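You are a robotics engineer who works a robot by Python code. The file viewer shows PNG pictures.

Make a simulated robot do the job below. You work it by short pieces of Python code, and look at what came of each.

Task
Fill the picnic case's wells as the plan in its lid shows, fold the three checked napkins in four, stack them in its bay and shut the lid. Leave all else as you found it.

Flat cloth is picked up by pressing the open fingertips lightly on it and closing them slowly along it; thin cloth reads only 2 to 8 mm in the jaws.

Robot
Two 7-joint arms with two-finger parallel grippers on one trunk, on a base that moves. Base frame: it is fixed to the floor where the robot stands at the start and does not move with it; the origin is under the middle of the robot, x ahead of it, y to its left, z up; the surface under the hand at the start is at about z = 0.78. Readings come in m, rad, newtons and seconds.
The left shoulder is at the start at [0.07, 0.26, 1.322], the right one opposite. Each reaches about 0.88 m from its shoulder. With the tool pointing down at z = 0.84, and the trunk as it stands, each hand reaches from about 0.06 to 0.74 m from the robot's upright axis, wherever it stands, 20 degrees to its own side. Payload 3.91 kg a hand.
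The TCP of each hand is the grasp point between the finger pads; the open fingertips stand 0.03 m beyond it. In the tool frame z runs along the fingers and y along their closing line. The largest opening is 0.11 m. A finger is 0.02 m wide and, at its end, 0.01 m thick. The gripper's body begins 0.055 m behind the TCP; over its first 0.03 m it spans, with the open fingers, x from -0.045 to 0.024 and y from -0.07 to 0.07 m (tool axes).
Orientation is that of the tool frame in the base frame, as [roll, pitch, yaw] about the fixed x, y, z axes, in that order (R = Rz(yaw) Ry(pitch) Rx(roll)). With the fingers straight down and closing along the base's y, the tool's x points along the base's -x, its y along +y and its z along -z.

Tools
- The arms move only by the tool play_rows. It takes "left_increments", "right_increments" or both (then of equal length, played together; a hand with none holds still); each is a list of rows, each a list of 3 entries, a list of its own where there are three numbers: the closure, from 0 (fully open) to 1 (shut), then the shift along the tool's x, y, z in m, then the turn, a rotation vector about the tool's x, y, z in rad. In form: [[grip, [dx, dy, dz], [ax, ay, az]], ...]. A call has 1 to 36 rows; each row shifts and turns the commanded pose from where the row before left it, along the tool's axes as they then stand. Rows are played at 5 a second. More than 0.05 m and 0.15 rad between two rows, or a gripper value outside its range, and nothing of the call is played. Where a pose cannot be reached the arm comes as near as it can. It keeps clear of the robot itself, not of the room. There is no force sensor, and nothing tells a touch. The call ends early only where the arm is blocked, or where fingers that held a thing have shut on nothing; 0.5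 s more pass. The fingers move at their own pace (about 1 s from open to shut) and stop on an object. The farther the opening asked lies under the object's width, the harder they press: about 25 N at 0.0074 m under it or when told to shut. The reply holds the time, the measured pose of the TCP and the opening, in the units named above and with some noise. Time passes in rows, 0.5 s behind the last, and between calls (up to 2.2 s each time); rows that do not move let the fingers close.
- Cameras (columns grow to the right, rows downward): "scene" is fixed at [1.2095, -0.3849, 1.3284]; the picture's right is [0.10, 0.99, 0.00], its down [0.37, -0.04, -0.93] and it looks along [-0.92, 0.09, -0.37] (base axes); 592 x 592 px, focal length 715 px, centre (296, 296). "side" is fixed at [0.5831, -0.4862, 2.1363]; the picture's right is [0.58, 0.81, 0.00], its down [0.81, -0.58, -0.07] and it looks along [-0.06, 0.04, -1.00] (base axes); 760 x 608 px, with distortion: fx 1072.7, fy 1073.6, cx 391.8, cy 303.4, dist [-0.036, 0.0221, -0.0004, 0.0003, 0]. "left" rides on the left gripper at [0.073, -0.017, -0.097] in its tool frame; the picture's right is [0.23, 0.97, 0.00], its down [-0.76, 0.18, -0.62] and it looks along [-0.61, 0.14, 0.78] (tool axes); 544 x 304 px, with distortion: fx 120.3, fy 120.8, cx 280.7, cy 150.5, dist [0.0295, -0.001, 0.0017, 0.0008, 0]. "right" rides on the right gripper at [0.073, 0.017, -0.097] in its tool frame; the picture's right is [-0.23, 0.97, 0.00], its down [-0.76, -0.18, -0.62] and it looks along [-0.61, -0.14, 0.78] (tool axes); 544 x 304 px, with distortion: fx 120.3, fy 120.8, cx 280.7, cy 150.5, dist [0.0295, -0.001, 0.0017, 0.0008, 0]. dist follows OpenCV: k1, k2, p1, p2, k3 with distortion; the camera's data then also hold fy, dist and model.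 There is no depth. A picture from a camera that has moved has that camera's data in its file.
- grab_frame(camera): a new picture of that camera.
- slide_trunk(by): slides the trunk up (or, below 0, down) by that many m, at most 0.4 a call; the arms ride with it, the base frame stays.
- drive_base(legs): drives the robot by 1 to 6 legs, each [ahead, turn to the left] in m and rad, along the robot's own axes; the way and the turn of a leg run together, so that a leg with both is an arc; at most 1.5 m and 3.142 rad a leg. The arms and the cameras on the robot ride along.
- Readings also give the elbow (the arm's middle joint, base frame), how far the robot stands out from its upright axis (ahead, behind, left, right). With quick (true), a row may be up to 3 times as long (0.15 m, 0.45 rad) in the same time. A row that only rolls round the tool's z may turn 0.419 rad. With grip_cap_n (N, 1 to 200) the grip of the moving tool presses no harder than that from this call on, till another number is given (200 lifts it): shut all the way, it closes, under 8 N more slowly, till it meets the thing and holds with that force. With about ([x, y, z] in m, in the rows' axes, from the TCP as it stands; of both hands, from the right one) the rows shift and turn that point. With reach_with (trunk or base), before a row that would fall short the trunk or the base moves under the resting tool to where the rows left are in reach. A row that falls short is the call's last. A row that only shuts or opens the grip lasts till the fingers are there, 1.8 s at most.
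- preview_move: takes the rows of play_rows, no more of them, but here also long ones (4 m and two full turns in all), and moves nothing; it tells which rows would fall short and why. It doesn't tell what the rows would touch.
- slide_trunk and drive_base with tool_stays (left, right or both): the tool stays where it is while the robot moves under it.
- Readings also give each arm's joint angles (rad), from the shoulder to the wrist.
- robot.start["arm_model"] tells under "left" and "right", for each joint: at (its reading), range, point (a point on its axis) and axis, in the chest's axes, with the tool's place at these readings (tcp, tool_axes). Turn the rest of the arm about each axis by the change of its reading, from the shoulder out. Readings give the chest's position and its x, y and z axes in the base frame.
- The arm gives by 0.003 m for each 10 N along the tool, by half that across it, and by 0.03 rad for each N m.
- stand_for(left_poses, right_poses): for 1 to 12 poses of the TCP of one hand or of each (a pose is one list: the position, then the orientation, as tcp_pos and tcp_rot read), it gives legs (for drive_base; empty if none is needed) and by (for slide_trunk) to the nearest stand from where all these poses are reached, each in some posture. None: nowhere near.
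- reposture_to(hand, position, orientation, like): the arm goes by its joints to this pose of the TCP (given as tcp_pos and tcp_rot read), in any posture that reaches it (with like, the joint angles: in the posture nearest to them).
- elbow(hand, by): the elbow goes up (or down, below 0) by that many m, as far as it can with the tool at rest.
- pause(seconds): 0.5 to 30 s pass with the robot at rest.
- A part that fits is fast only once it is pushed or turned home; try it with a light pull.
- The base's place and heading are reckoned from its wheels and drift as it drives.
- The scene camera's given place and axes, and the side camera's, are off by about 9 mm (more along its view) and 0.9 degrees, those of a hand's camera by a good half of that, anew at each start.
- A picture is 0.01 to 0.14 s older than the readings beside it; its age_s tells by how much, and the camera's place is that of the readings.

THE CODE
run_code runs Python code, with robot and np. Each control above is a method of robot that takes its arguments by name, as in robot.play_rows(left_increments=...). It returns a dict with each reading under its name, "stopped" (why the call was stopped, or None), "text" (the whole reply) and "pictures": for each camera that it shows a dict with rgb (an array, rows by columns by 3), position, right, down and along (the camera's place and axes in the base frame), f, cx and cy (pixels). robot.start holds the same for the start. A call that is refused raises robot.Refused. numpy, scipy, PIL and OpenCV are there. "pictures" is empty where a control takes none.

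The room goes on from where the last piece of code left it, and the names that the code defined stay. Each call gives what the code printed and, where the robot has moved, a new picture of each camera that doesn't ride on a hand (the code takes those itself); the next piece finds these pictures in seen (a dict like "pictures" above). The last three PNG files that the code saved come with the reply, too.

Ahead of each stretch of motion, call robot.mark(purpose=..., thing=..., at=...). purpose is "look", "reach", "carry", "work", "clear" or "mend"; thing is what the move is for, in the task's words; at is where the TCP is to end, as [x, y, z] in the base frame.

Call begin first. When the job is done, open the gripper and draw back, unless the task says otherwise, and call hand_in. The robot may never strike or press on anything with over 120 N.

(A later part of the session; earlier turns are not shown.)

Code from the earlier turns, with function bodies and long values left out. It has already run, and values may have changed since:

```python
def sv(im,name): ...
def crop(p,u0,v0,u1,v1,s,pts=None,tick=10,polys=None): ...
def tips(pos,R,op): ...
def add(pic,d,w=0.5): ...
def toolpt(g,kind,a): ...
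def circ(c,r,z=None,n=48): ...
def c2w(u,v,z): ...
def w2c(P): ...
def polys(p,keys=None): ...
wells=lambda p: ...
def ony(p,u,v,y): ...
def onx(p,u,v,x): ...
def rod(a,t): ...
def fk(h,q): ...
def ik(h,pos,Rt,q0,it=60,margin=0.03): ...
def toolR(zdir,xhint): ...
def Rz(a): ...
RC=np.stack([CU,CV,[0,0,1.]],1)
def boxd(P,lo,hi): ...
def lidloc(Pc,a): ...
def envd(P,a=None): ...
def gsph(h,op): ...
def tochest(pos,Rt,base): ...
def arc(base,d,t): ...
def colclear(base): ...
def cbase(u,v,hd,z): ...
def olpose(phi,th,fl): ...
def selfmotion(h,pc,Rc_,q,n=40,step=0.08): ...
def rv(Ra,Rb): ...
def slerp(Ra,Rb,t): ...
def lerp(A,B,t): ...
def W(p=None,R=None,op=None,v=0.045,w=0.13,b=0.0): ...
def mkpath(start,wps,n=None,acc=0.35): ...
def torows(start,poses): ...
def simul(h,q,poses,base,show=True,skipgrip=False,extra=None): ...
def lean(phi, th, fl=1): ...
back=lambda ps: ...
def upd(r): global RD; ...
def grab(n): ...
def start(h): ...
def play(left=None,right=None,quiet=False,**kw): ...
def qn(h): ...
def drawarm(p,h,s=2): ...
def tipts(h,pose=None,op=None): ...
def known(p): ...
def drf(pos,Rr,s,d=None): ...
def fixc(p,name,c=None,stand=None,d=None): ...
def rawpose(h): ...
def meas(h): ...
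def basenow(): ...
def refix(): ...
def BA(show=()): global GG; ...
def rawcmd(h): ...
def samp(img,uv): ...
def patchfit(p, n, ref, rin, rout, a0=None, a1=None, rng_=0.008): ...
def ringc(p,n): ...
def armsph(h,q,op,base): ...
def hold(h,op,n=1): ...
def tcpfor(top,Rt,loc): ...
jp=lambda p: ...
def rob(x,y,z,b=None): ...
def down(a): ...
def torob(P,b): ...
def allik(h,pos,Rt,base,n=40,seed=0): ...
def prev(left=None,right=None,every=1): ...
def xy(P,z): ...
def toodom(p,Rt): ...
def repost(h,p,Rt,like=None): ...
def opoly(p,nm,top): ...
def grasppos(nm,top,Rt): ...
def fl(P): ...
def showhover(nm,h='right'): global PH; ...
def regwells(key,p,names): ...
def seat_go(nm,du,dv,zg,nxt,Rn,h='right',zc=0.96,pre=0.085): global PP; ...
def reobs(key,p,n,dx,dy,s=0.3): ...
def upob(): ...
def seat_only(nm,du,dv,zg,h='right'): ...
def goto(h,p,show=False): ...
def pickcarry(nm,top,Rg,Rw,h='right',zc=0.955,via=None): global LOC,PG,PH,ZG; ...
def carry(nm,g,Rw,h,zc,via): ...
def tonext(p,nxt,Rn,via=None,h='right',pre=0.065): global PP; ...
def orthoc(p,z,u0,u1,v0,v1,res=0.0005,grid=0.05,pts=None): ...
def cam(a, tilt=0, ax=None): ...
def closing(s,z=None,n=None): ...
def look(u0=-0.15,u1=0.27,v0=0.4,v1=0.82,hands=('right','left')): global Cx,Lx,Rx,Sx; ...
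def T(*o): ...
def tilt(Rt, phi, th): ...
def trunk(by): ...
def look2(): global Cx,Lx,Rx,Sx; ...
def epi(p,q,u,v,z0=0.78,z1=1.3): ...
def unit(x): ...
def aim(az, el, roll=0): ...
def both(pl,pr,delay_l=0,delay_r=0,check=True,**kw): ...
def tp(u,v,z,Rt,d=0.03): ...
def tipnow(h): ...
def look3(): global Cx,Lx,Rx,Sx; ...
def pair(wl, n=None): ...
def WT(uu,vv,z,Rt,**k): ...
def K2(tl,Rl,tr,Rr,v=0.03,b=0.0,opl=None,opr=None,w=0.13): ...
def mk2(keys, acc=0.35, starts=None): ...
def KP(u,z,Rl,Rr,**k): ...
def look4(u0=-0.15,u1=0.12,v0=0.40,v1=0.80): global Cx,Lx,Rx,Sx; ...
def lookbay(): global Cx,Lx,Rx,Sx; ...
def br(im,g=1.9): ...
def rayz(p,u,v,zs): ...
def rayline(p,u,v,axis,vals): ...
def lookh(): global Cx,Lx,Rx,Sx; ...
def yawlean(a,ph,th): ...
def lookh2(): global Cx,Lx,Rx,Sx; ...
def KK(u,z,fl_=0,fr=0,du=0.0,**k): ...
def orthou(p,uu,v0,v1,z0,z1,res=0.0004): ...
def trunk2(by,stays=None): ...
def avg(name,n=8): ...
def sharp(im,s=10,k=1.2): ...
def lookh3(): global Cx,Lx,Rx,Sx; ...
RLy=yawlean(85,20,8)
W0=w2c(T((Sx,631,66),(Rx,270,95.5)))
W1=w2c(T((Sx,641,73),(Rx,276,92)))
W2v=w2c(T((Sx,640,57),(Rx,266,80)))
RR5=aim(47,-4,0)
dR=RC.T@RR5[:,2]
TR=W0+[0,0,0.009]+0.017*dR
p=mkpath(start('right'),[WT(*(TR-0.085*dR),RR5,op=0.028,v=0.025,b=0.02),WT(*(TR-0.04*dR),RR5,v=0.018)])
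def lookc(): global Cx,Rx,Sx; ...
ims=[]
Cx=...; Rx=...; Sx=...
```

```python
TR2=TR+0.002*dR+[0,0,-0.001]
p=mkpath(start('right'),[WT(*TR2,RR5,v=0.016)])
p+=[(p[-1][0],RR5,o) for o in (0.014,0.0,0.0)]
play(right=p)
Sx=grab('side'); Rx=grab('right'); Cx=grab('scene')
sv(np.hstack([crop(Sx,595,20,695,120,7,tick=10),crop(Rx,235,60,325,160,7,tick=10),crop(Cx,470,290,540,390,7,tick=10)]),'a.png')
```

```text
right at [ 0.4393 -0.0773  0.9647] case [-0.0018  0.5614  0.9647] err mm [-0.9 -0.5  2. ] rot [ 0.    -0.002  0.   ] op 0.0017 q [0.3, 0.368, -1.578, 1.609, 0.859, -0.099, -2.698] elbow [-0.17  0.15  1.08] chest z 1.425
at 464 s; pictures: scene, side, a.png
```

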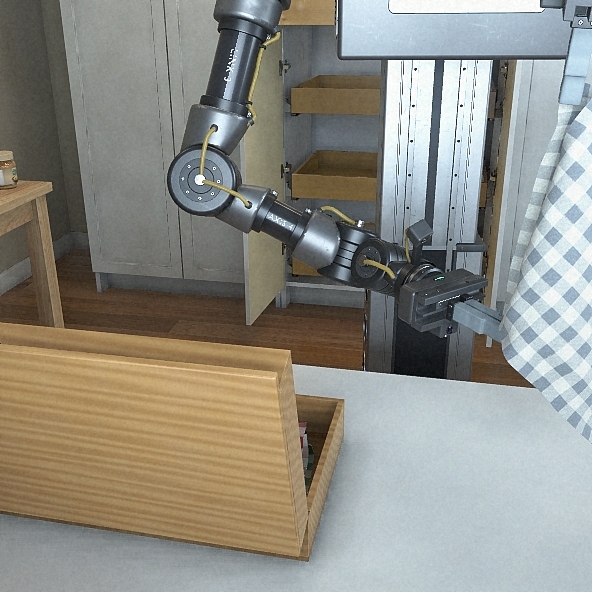

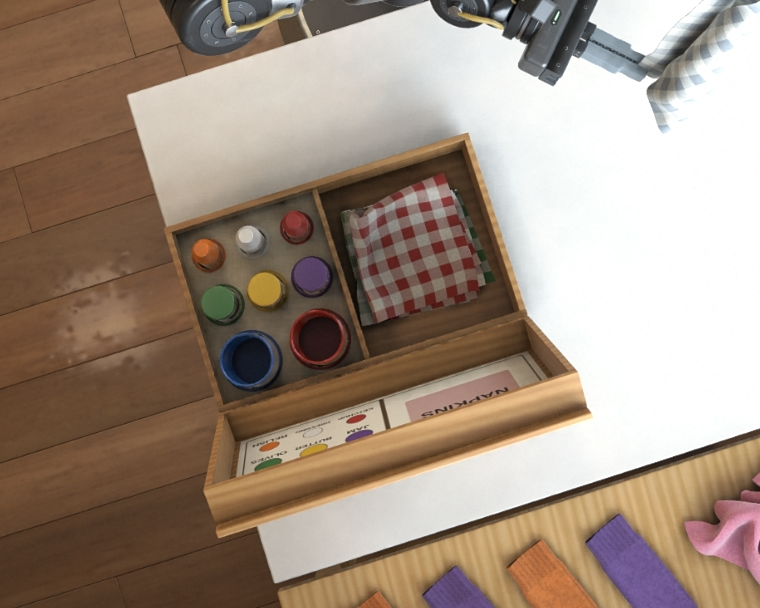

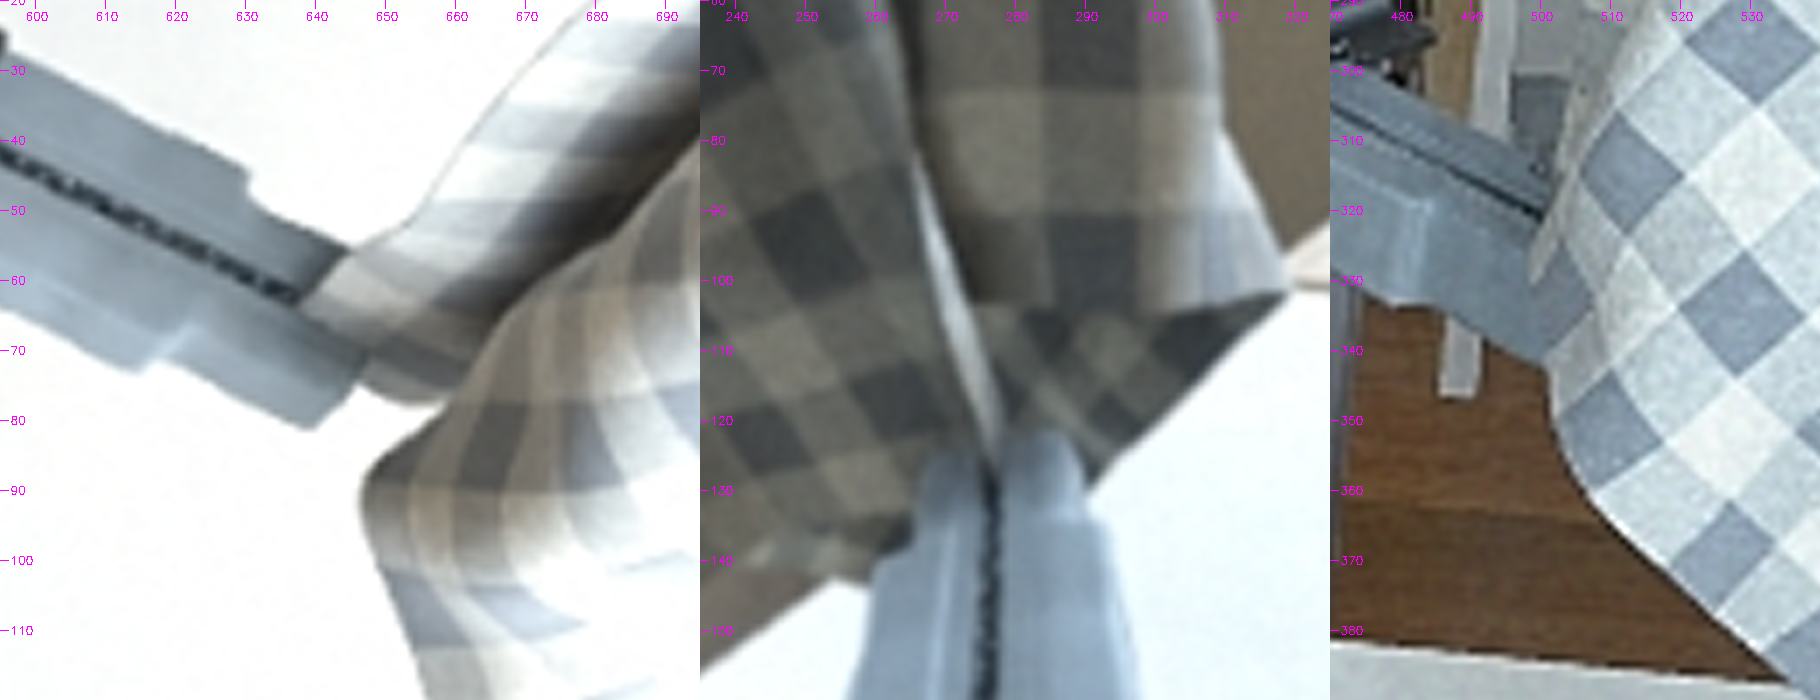

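```python
RLs=tilt(cam(90),90,45); RRs=tilt(cam(90),-90,17)
vl,vr=0.728,0.466
k1=[K2((0.075,0.68,1.185),slerp(RLy,RLs,0.55),(0.06,0.515,1.025),slerp(RR5,RRs,0.5),v=0.028,b=0.04),K2((0.14,vl-0.002,1.095),RLs,(0.14,vr+0.002,1.095),RRs,v=0.022)]
pl,pr=mk2(k1)
print(np.round([np.linalg.norm((a[0]+0.03*a[1][:,2])-(b[0]+0.03*b[1][:,2])) for a,b in zip(pl,pr)],3))
robot.mark(purpose='work',thing='blue-grey checked napkin',at=fl(pl[-1][0]))
r=both(pl,pr)
Sx=grab('side'); Cx=grab('scene'); Lx=grab('left'); Rx=grab('right')
sv(orthou(Cx,0.141,0.40,0.76,0.78,1.14),'a.png'); sv(np.hstack([crop(Lx,205,0,365,190,4,tick=20),crop(Rx,195,0,355,190,4,tick=20)]),'b.png')
```

```text
[0.261 0.253 0.242 0.234 0.229 0.227 0.225 0.224 0.224 0.227 0.235 0.245 0.254 0.258]
left n=14 maxerr 0.0001 dq 0.08 lid 0.371 case 0.422 table 0.309 arm 0.412 jm 0.29
right n=14 maxerr 0.0002 dq 0.29 lid 0.154 case 0.126 table 0.144 arm 0.130 jm 0.29
left at [0.6321 0.0549 1.1172] case [0.1403 0.747  1.1172] err mm [ 0.2 -0.3  1. ] rot [ 0.     0.005 -0.001] op 0.0017 q [1.524, 0.548, -1.908, 1.281, -0.705, 0.693, 0.761] elbow [-0.09  0.98  1.4 ] chest z 1.4257
right at [ 0.542  -0.2178  1.1257] case [0.1395 0.4597 1.1257] err mm [-0.3  0.6  2. ] rot [-0.002 -0.006  0.002] op 0.0017 q [1.55, 0.48, -1.702, 1.712, -1.147, 0.005, -1.723] elbow [0.08 0.16 1.42] chest z 1.4257
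at 468 s; pictures: scene, side, a.png, b.png
```

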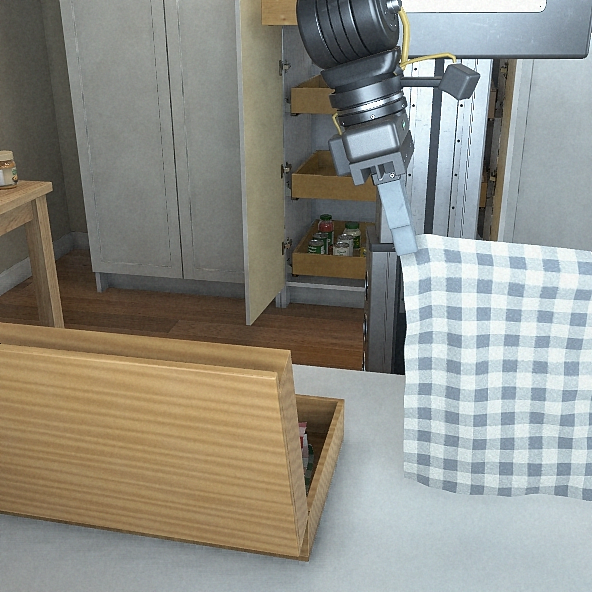

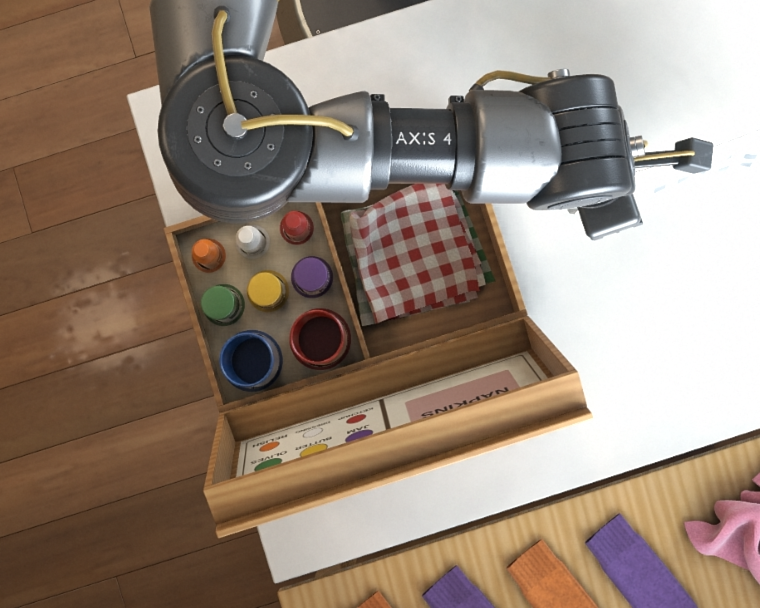

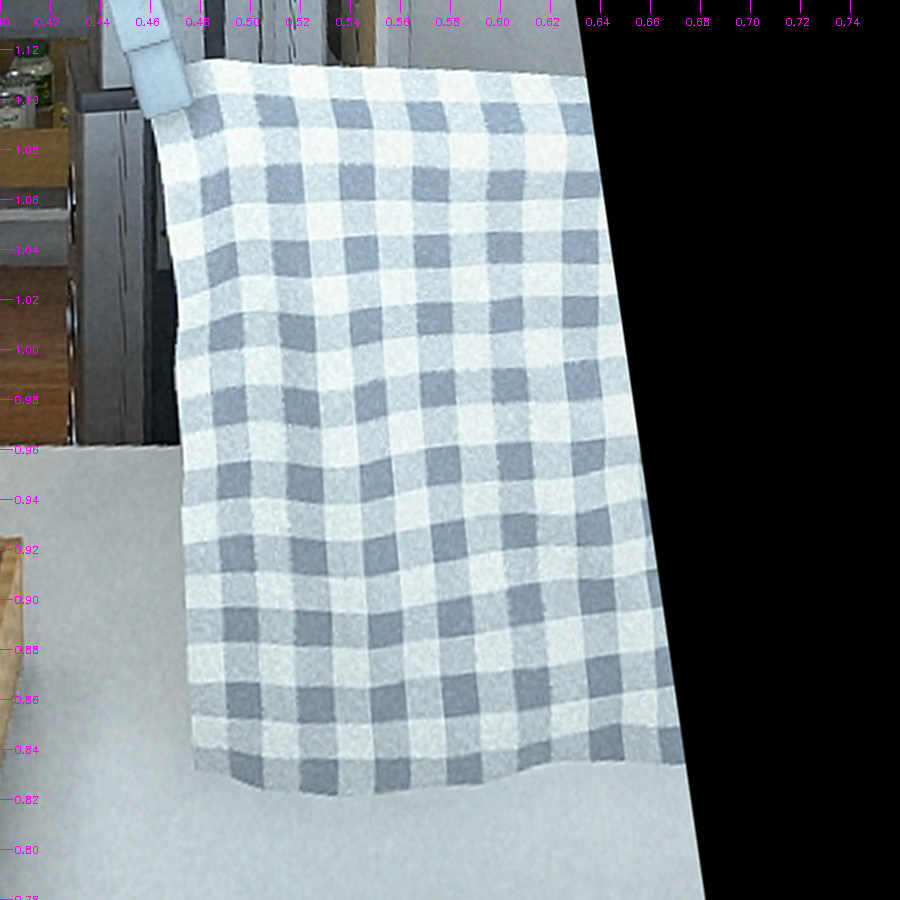

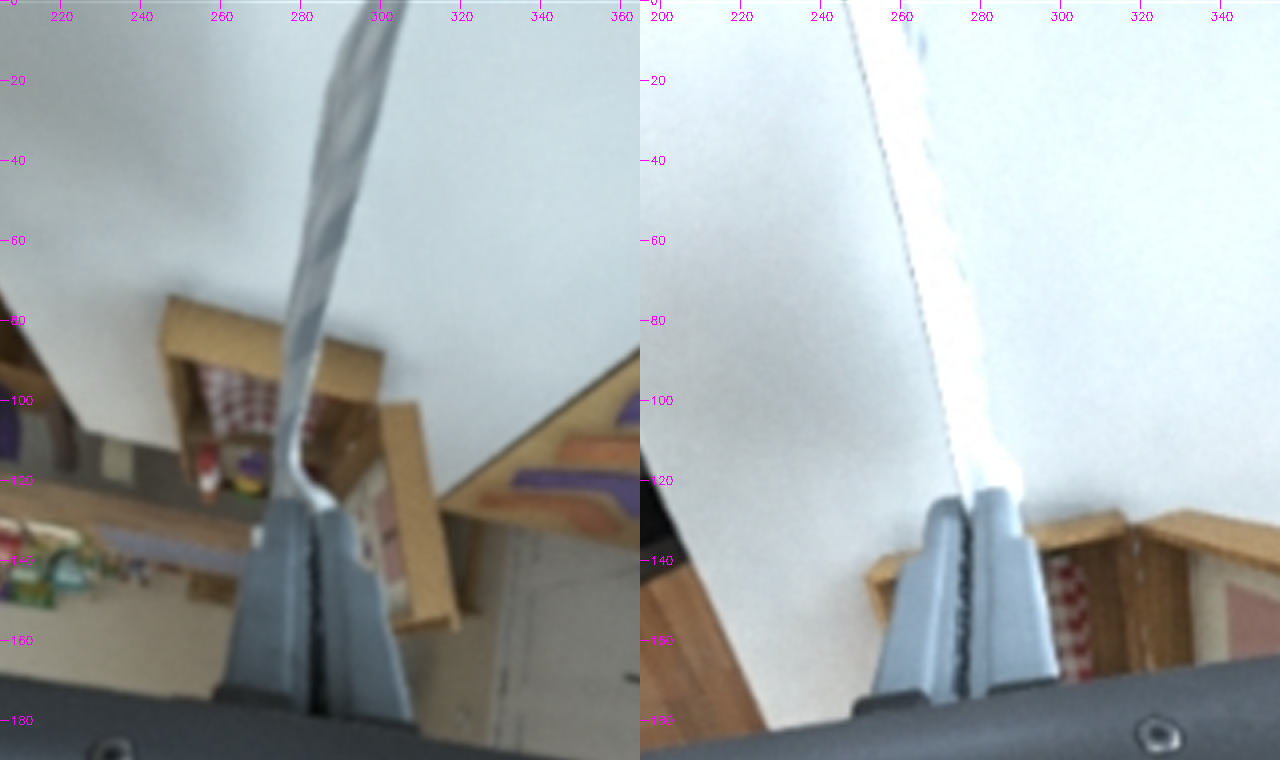

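```python
ims=[]
for i in range(3):
    upd(robot.pause(seconds=0.8)); Cx=grab('scene'); ims.append(orthou(Cx,0.141,0.43,0.70,0.79,1.13,res=0.0005))
sv(np.hstack(ims),'a.png')
Sx=grab('side'); Lx=grab('left'); Rx=grab('right')
im=crop(Sx,540,110,760,250,5,tick=20); sv(np.clip(255*(im/255.)**4,0,255).astype(np.uint8),'b.png')
sv(crop(Lx,205,0,365,150,5,tick=20),'c.png')
```

```text
at 471 s; pictures: scene, side, a.png, b.png, c.png
```

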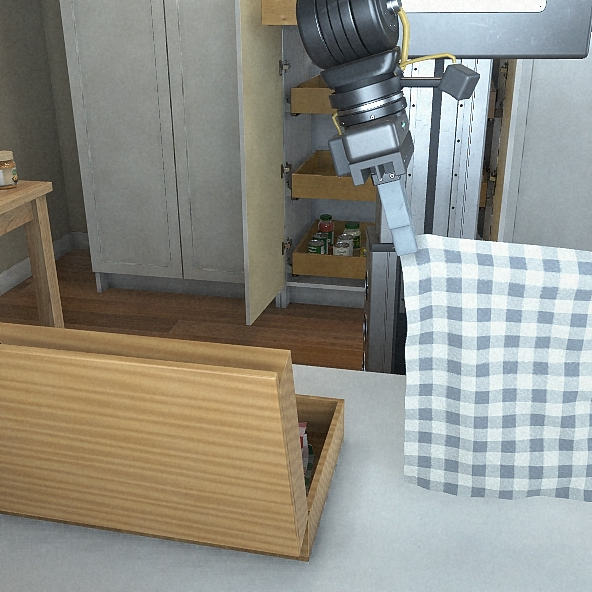

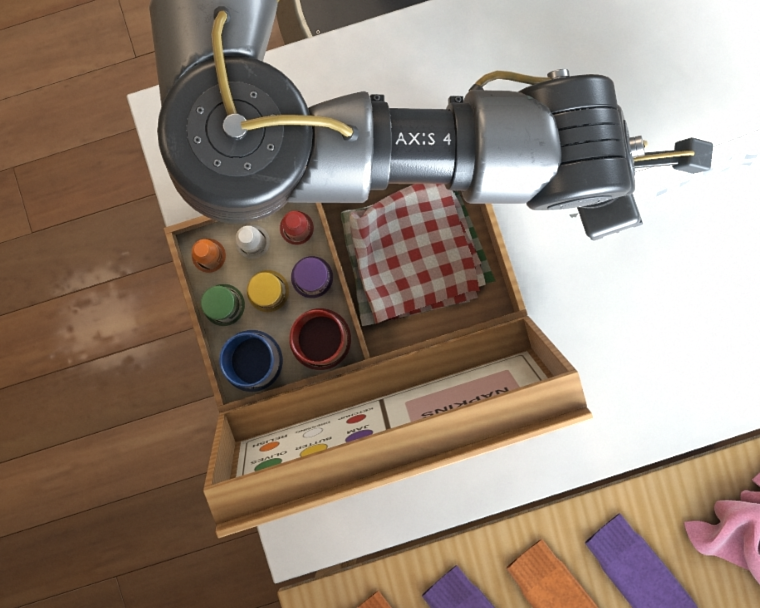

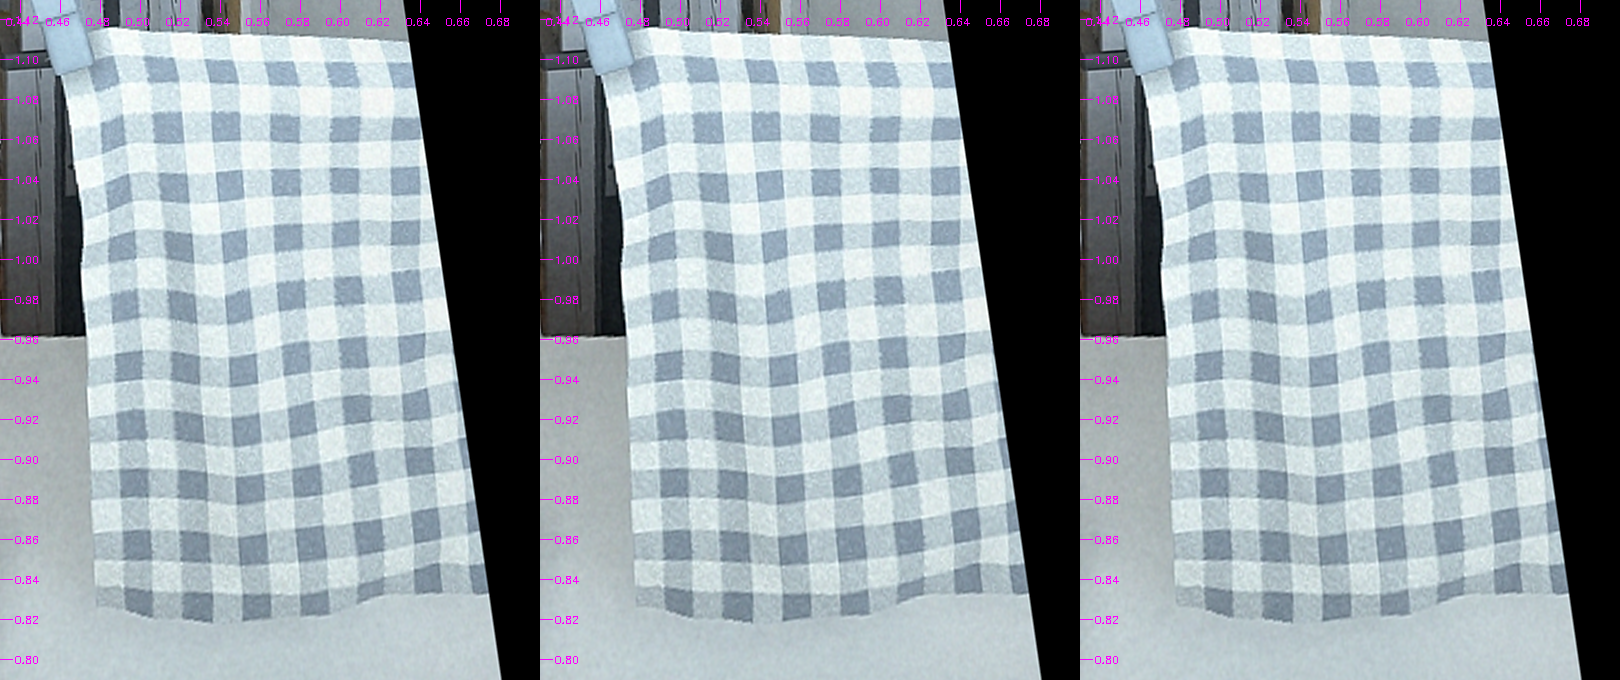

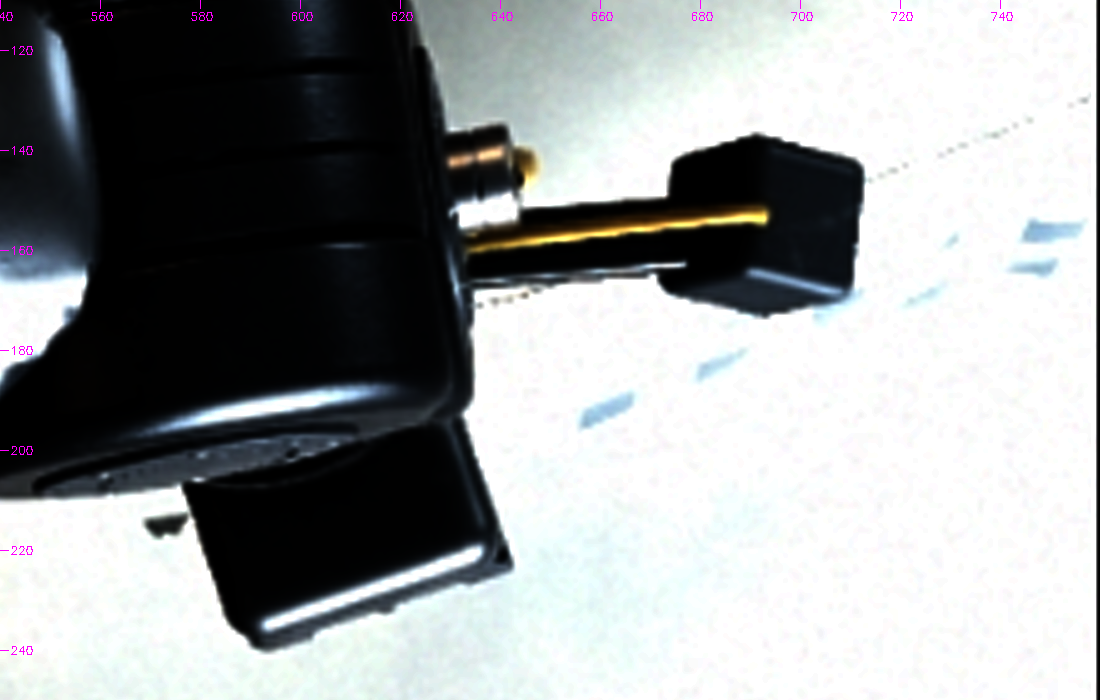

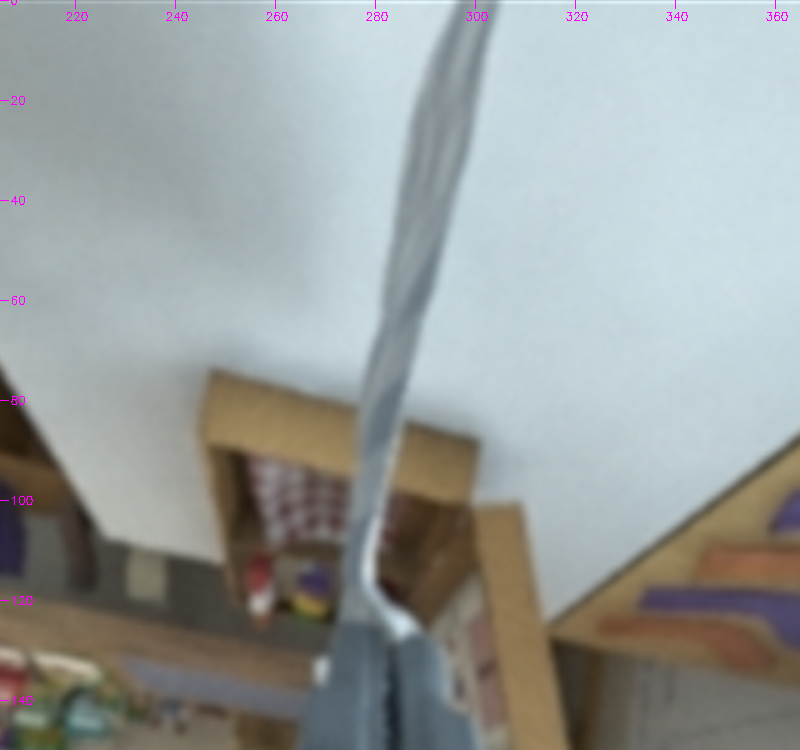

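```python
def KK(u,z,fl_=0,fr=0,du=0.0,dz=0.0,**k):
    return K2((u+du,vl,z+dz),tilt(RLs,0,fl_),(u-du,vr,z),tilt(RRs,0,fr),**k)
k2=[KK(0.105,1.045,-3,-3,dz=-0.008,v=0.022,b=0.03),KK(0.005,0.990,-8,-8,dz=-0.008,v=0.022,b=0.03),KK(-0.090,0.945,-10,-10,dz=-0.007,v=0.02)]
pl,pr=mk2(k2)
robot.mark(purpose='work',thing='blue-grey checked napkin',at=fl(pr[-1][0]))
r=both(pl,pr)
look4(-0.15,0.18,0.40,0.80)
im=orthoc(Sx,0.783,-0.15,0.18,0.40,0.80,res=0.0003); sv(np.clip(255*(im/255.)**2.5,0,255).astype(np.uint8),'a.png')
```

```text
left n=15 maxerr 0.0000 dq 0.06 lid 0.372 case 0.359 table 0.152 arm 0.254 jm 0.57
right n=15 maxerr 0.0001 dq 0.08 lid 0.153 case 0.148 table 0.162 arm 0.239 jm 0.29
left at [0.4101 0.1288 0.9605] case [-0.0936  0.7481  0.9605] err mm [-0.3 -1.1  1.6] rot [-0.003  0.006 -0.006] op 0.0017 q [1.107, 0.941, -2.018, 1.904, -0.284, 0.089, 0.456] elbow [-0.24  1.07  1.3 ] chest z 1.4244
right at [ 0.3172 -0.1469  0.9753] case [-0.0962  0.4572  0.9753] err mm [-1.2  0.4  2. ] rot [ 0.006 -0.002 -0.   ] op 0.0017 q [1.152, 0.297, -1.974, 2.238, -1.161, -0.925, -1.182] elbow [0.05 0.22 1.26] chest z 1.4244
at 475 s; pictures: scene, side, b.png, a.png
```

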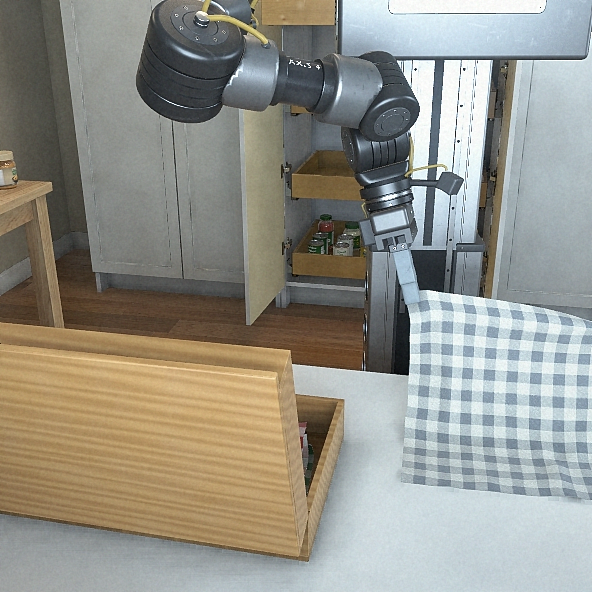

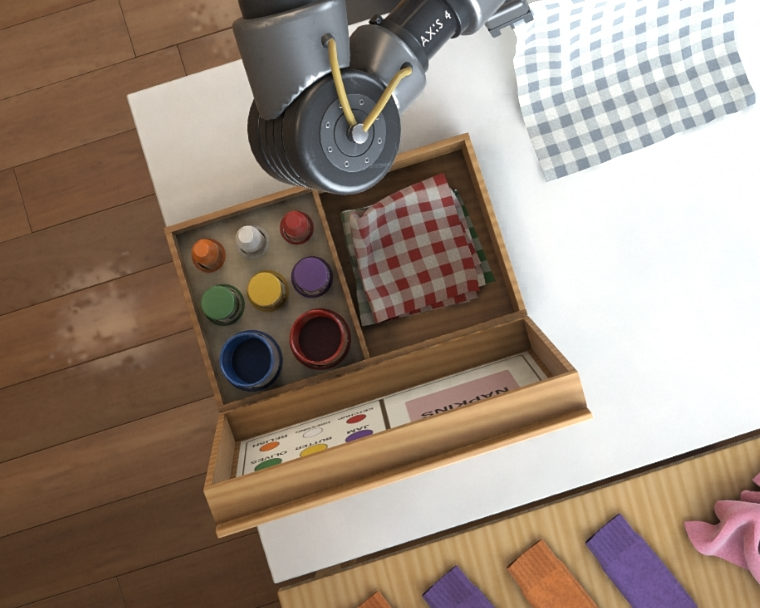

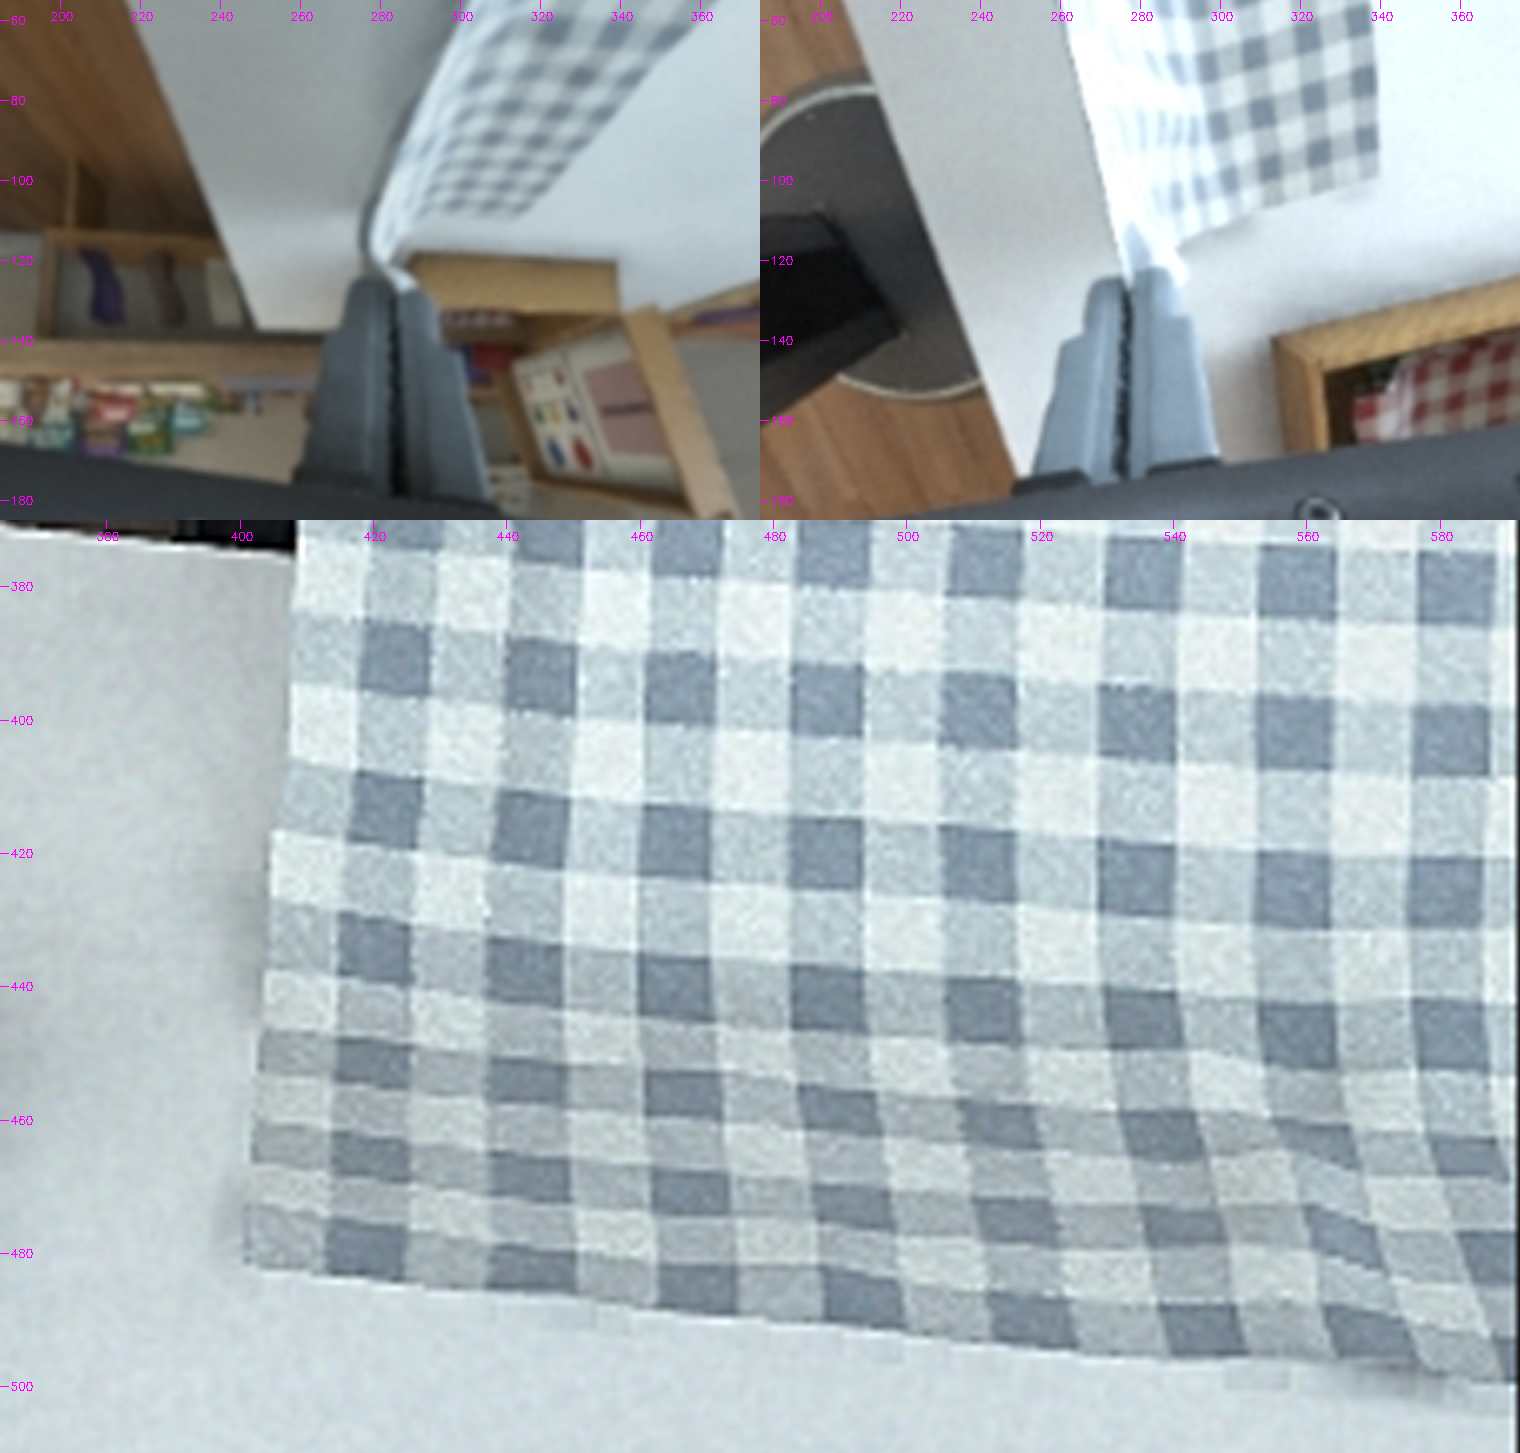

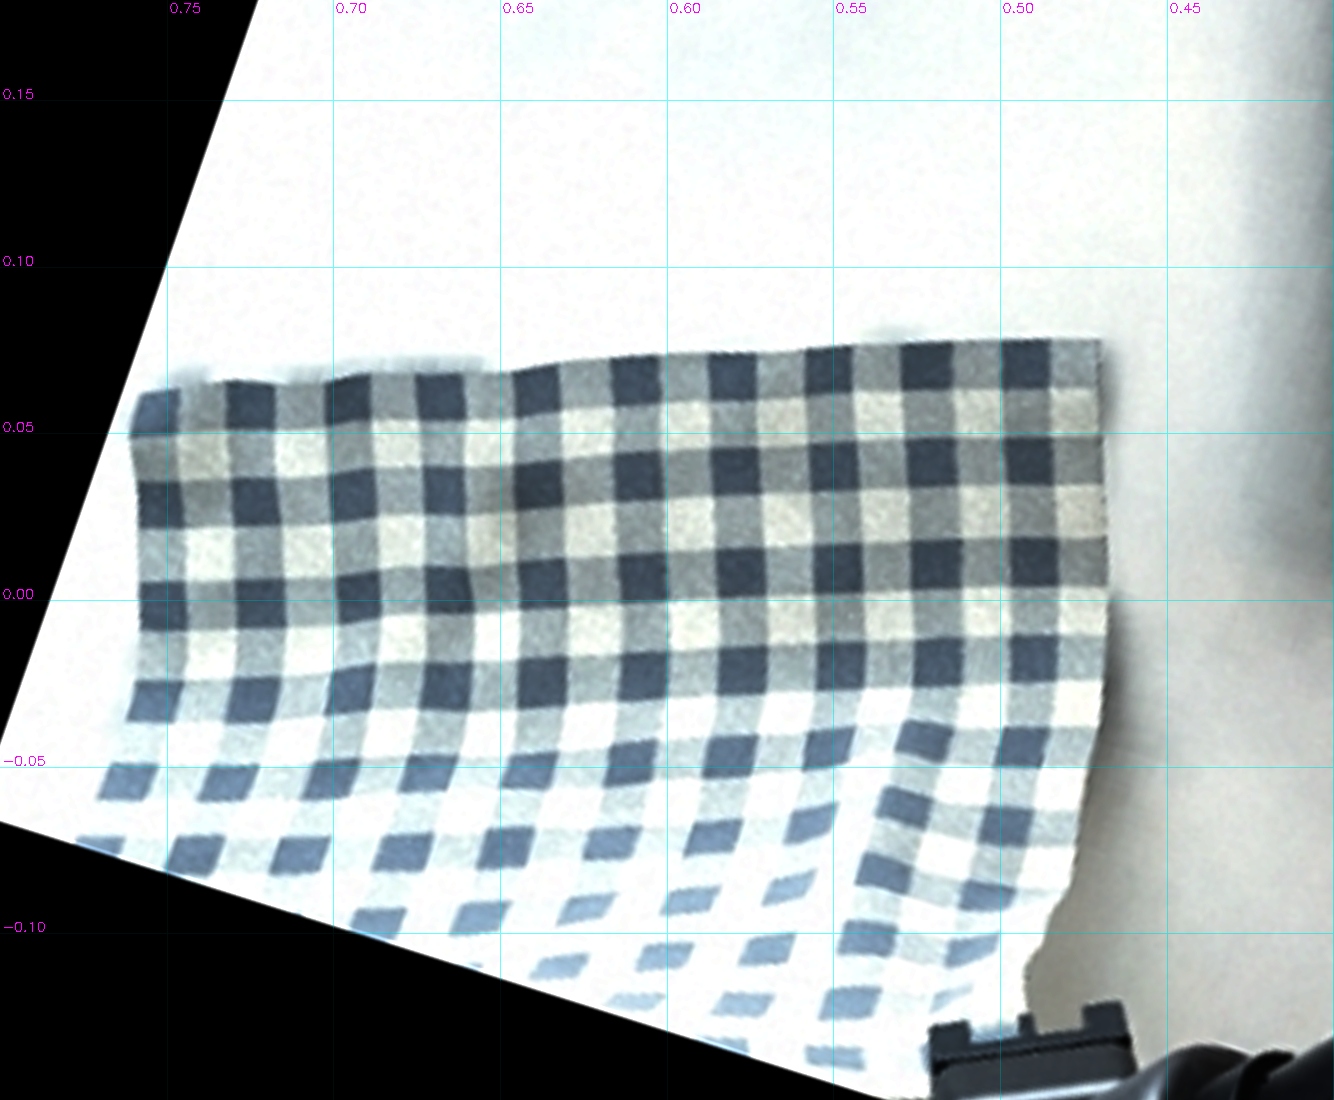

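```python
vl,vr=0.738,0.478
k3=[KK(-0.072,0.910,-1,-1,du=-0.003,dz=-0.006,v=0.02,b=0.02),KK(-0.012,0.890,0,7,du=-0.004,dz=-0.005,v=0.02,b=0.03),KK(0.026,0.850,0,15,du=-0.004,dz=-0.004,v=0.018,b=0.015),KK(0.038,0.825,2,18,du=-0.004,dz=-0.002,v=0.016,b=0.01),KK(0.046,0.800,3,20,du=-0.004,v=0.012)]
pl,pr=mk2(k3)
robot.mark(purpose='work',thing='blue-grey checked napkin',at=fl(pr[-1][0]))
r=both(pl,pr)
look4(-0.15,0.18,0.40,0.80)
im=orthoc(Sx,0.783,-0.15,0.18,0.40,0.80,res=0.0003); sv(np.clip(255*(im/255.)**2.5,0,255).astype(np.uint8),'a.png')
```

```text
left n=14 maxerr 0.0001 dq 0.11 lid 0.390 case 0.343 table 0.014 arm 0.128 jm 0.49
right n=14 maxerr 0.0001 dq 0.16 lid 0.093 case 0.032 table 0.016 arm 0.099 jm 0.33
left at [0.5434 0.0966 0.8219] case [0.043  0.759  0.8219] err mm [-0.1 -0.2  0.7] rot [-0.004 -0.001 -0.004] op 0.0017 q [0.967, 0.354, -2.056, 0.717, -0.375, 0.808, 0.525] elbow [-0.13  0.91  1.21] chest z 1.4251
right at [ 0.4682 -0.1837  0.8283] case [0.0587 0.4692 0.8283] err mm [-1.1  0.3  1.3] rot [-0.003 -0.004 -0.004] op 0.0017 q [1.025, 0.197, -1.901, 0.946, -0.859, 0.251, -2.126] elbow [0.02 0.25 1.22] chest z 1.4251
at 478 s; pictures: scene, side, b.png, a.png
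```

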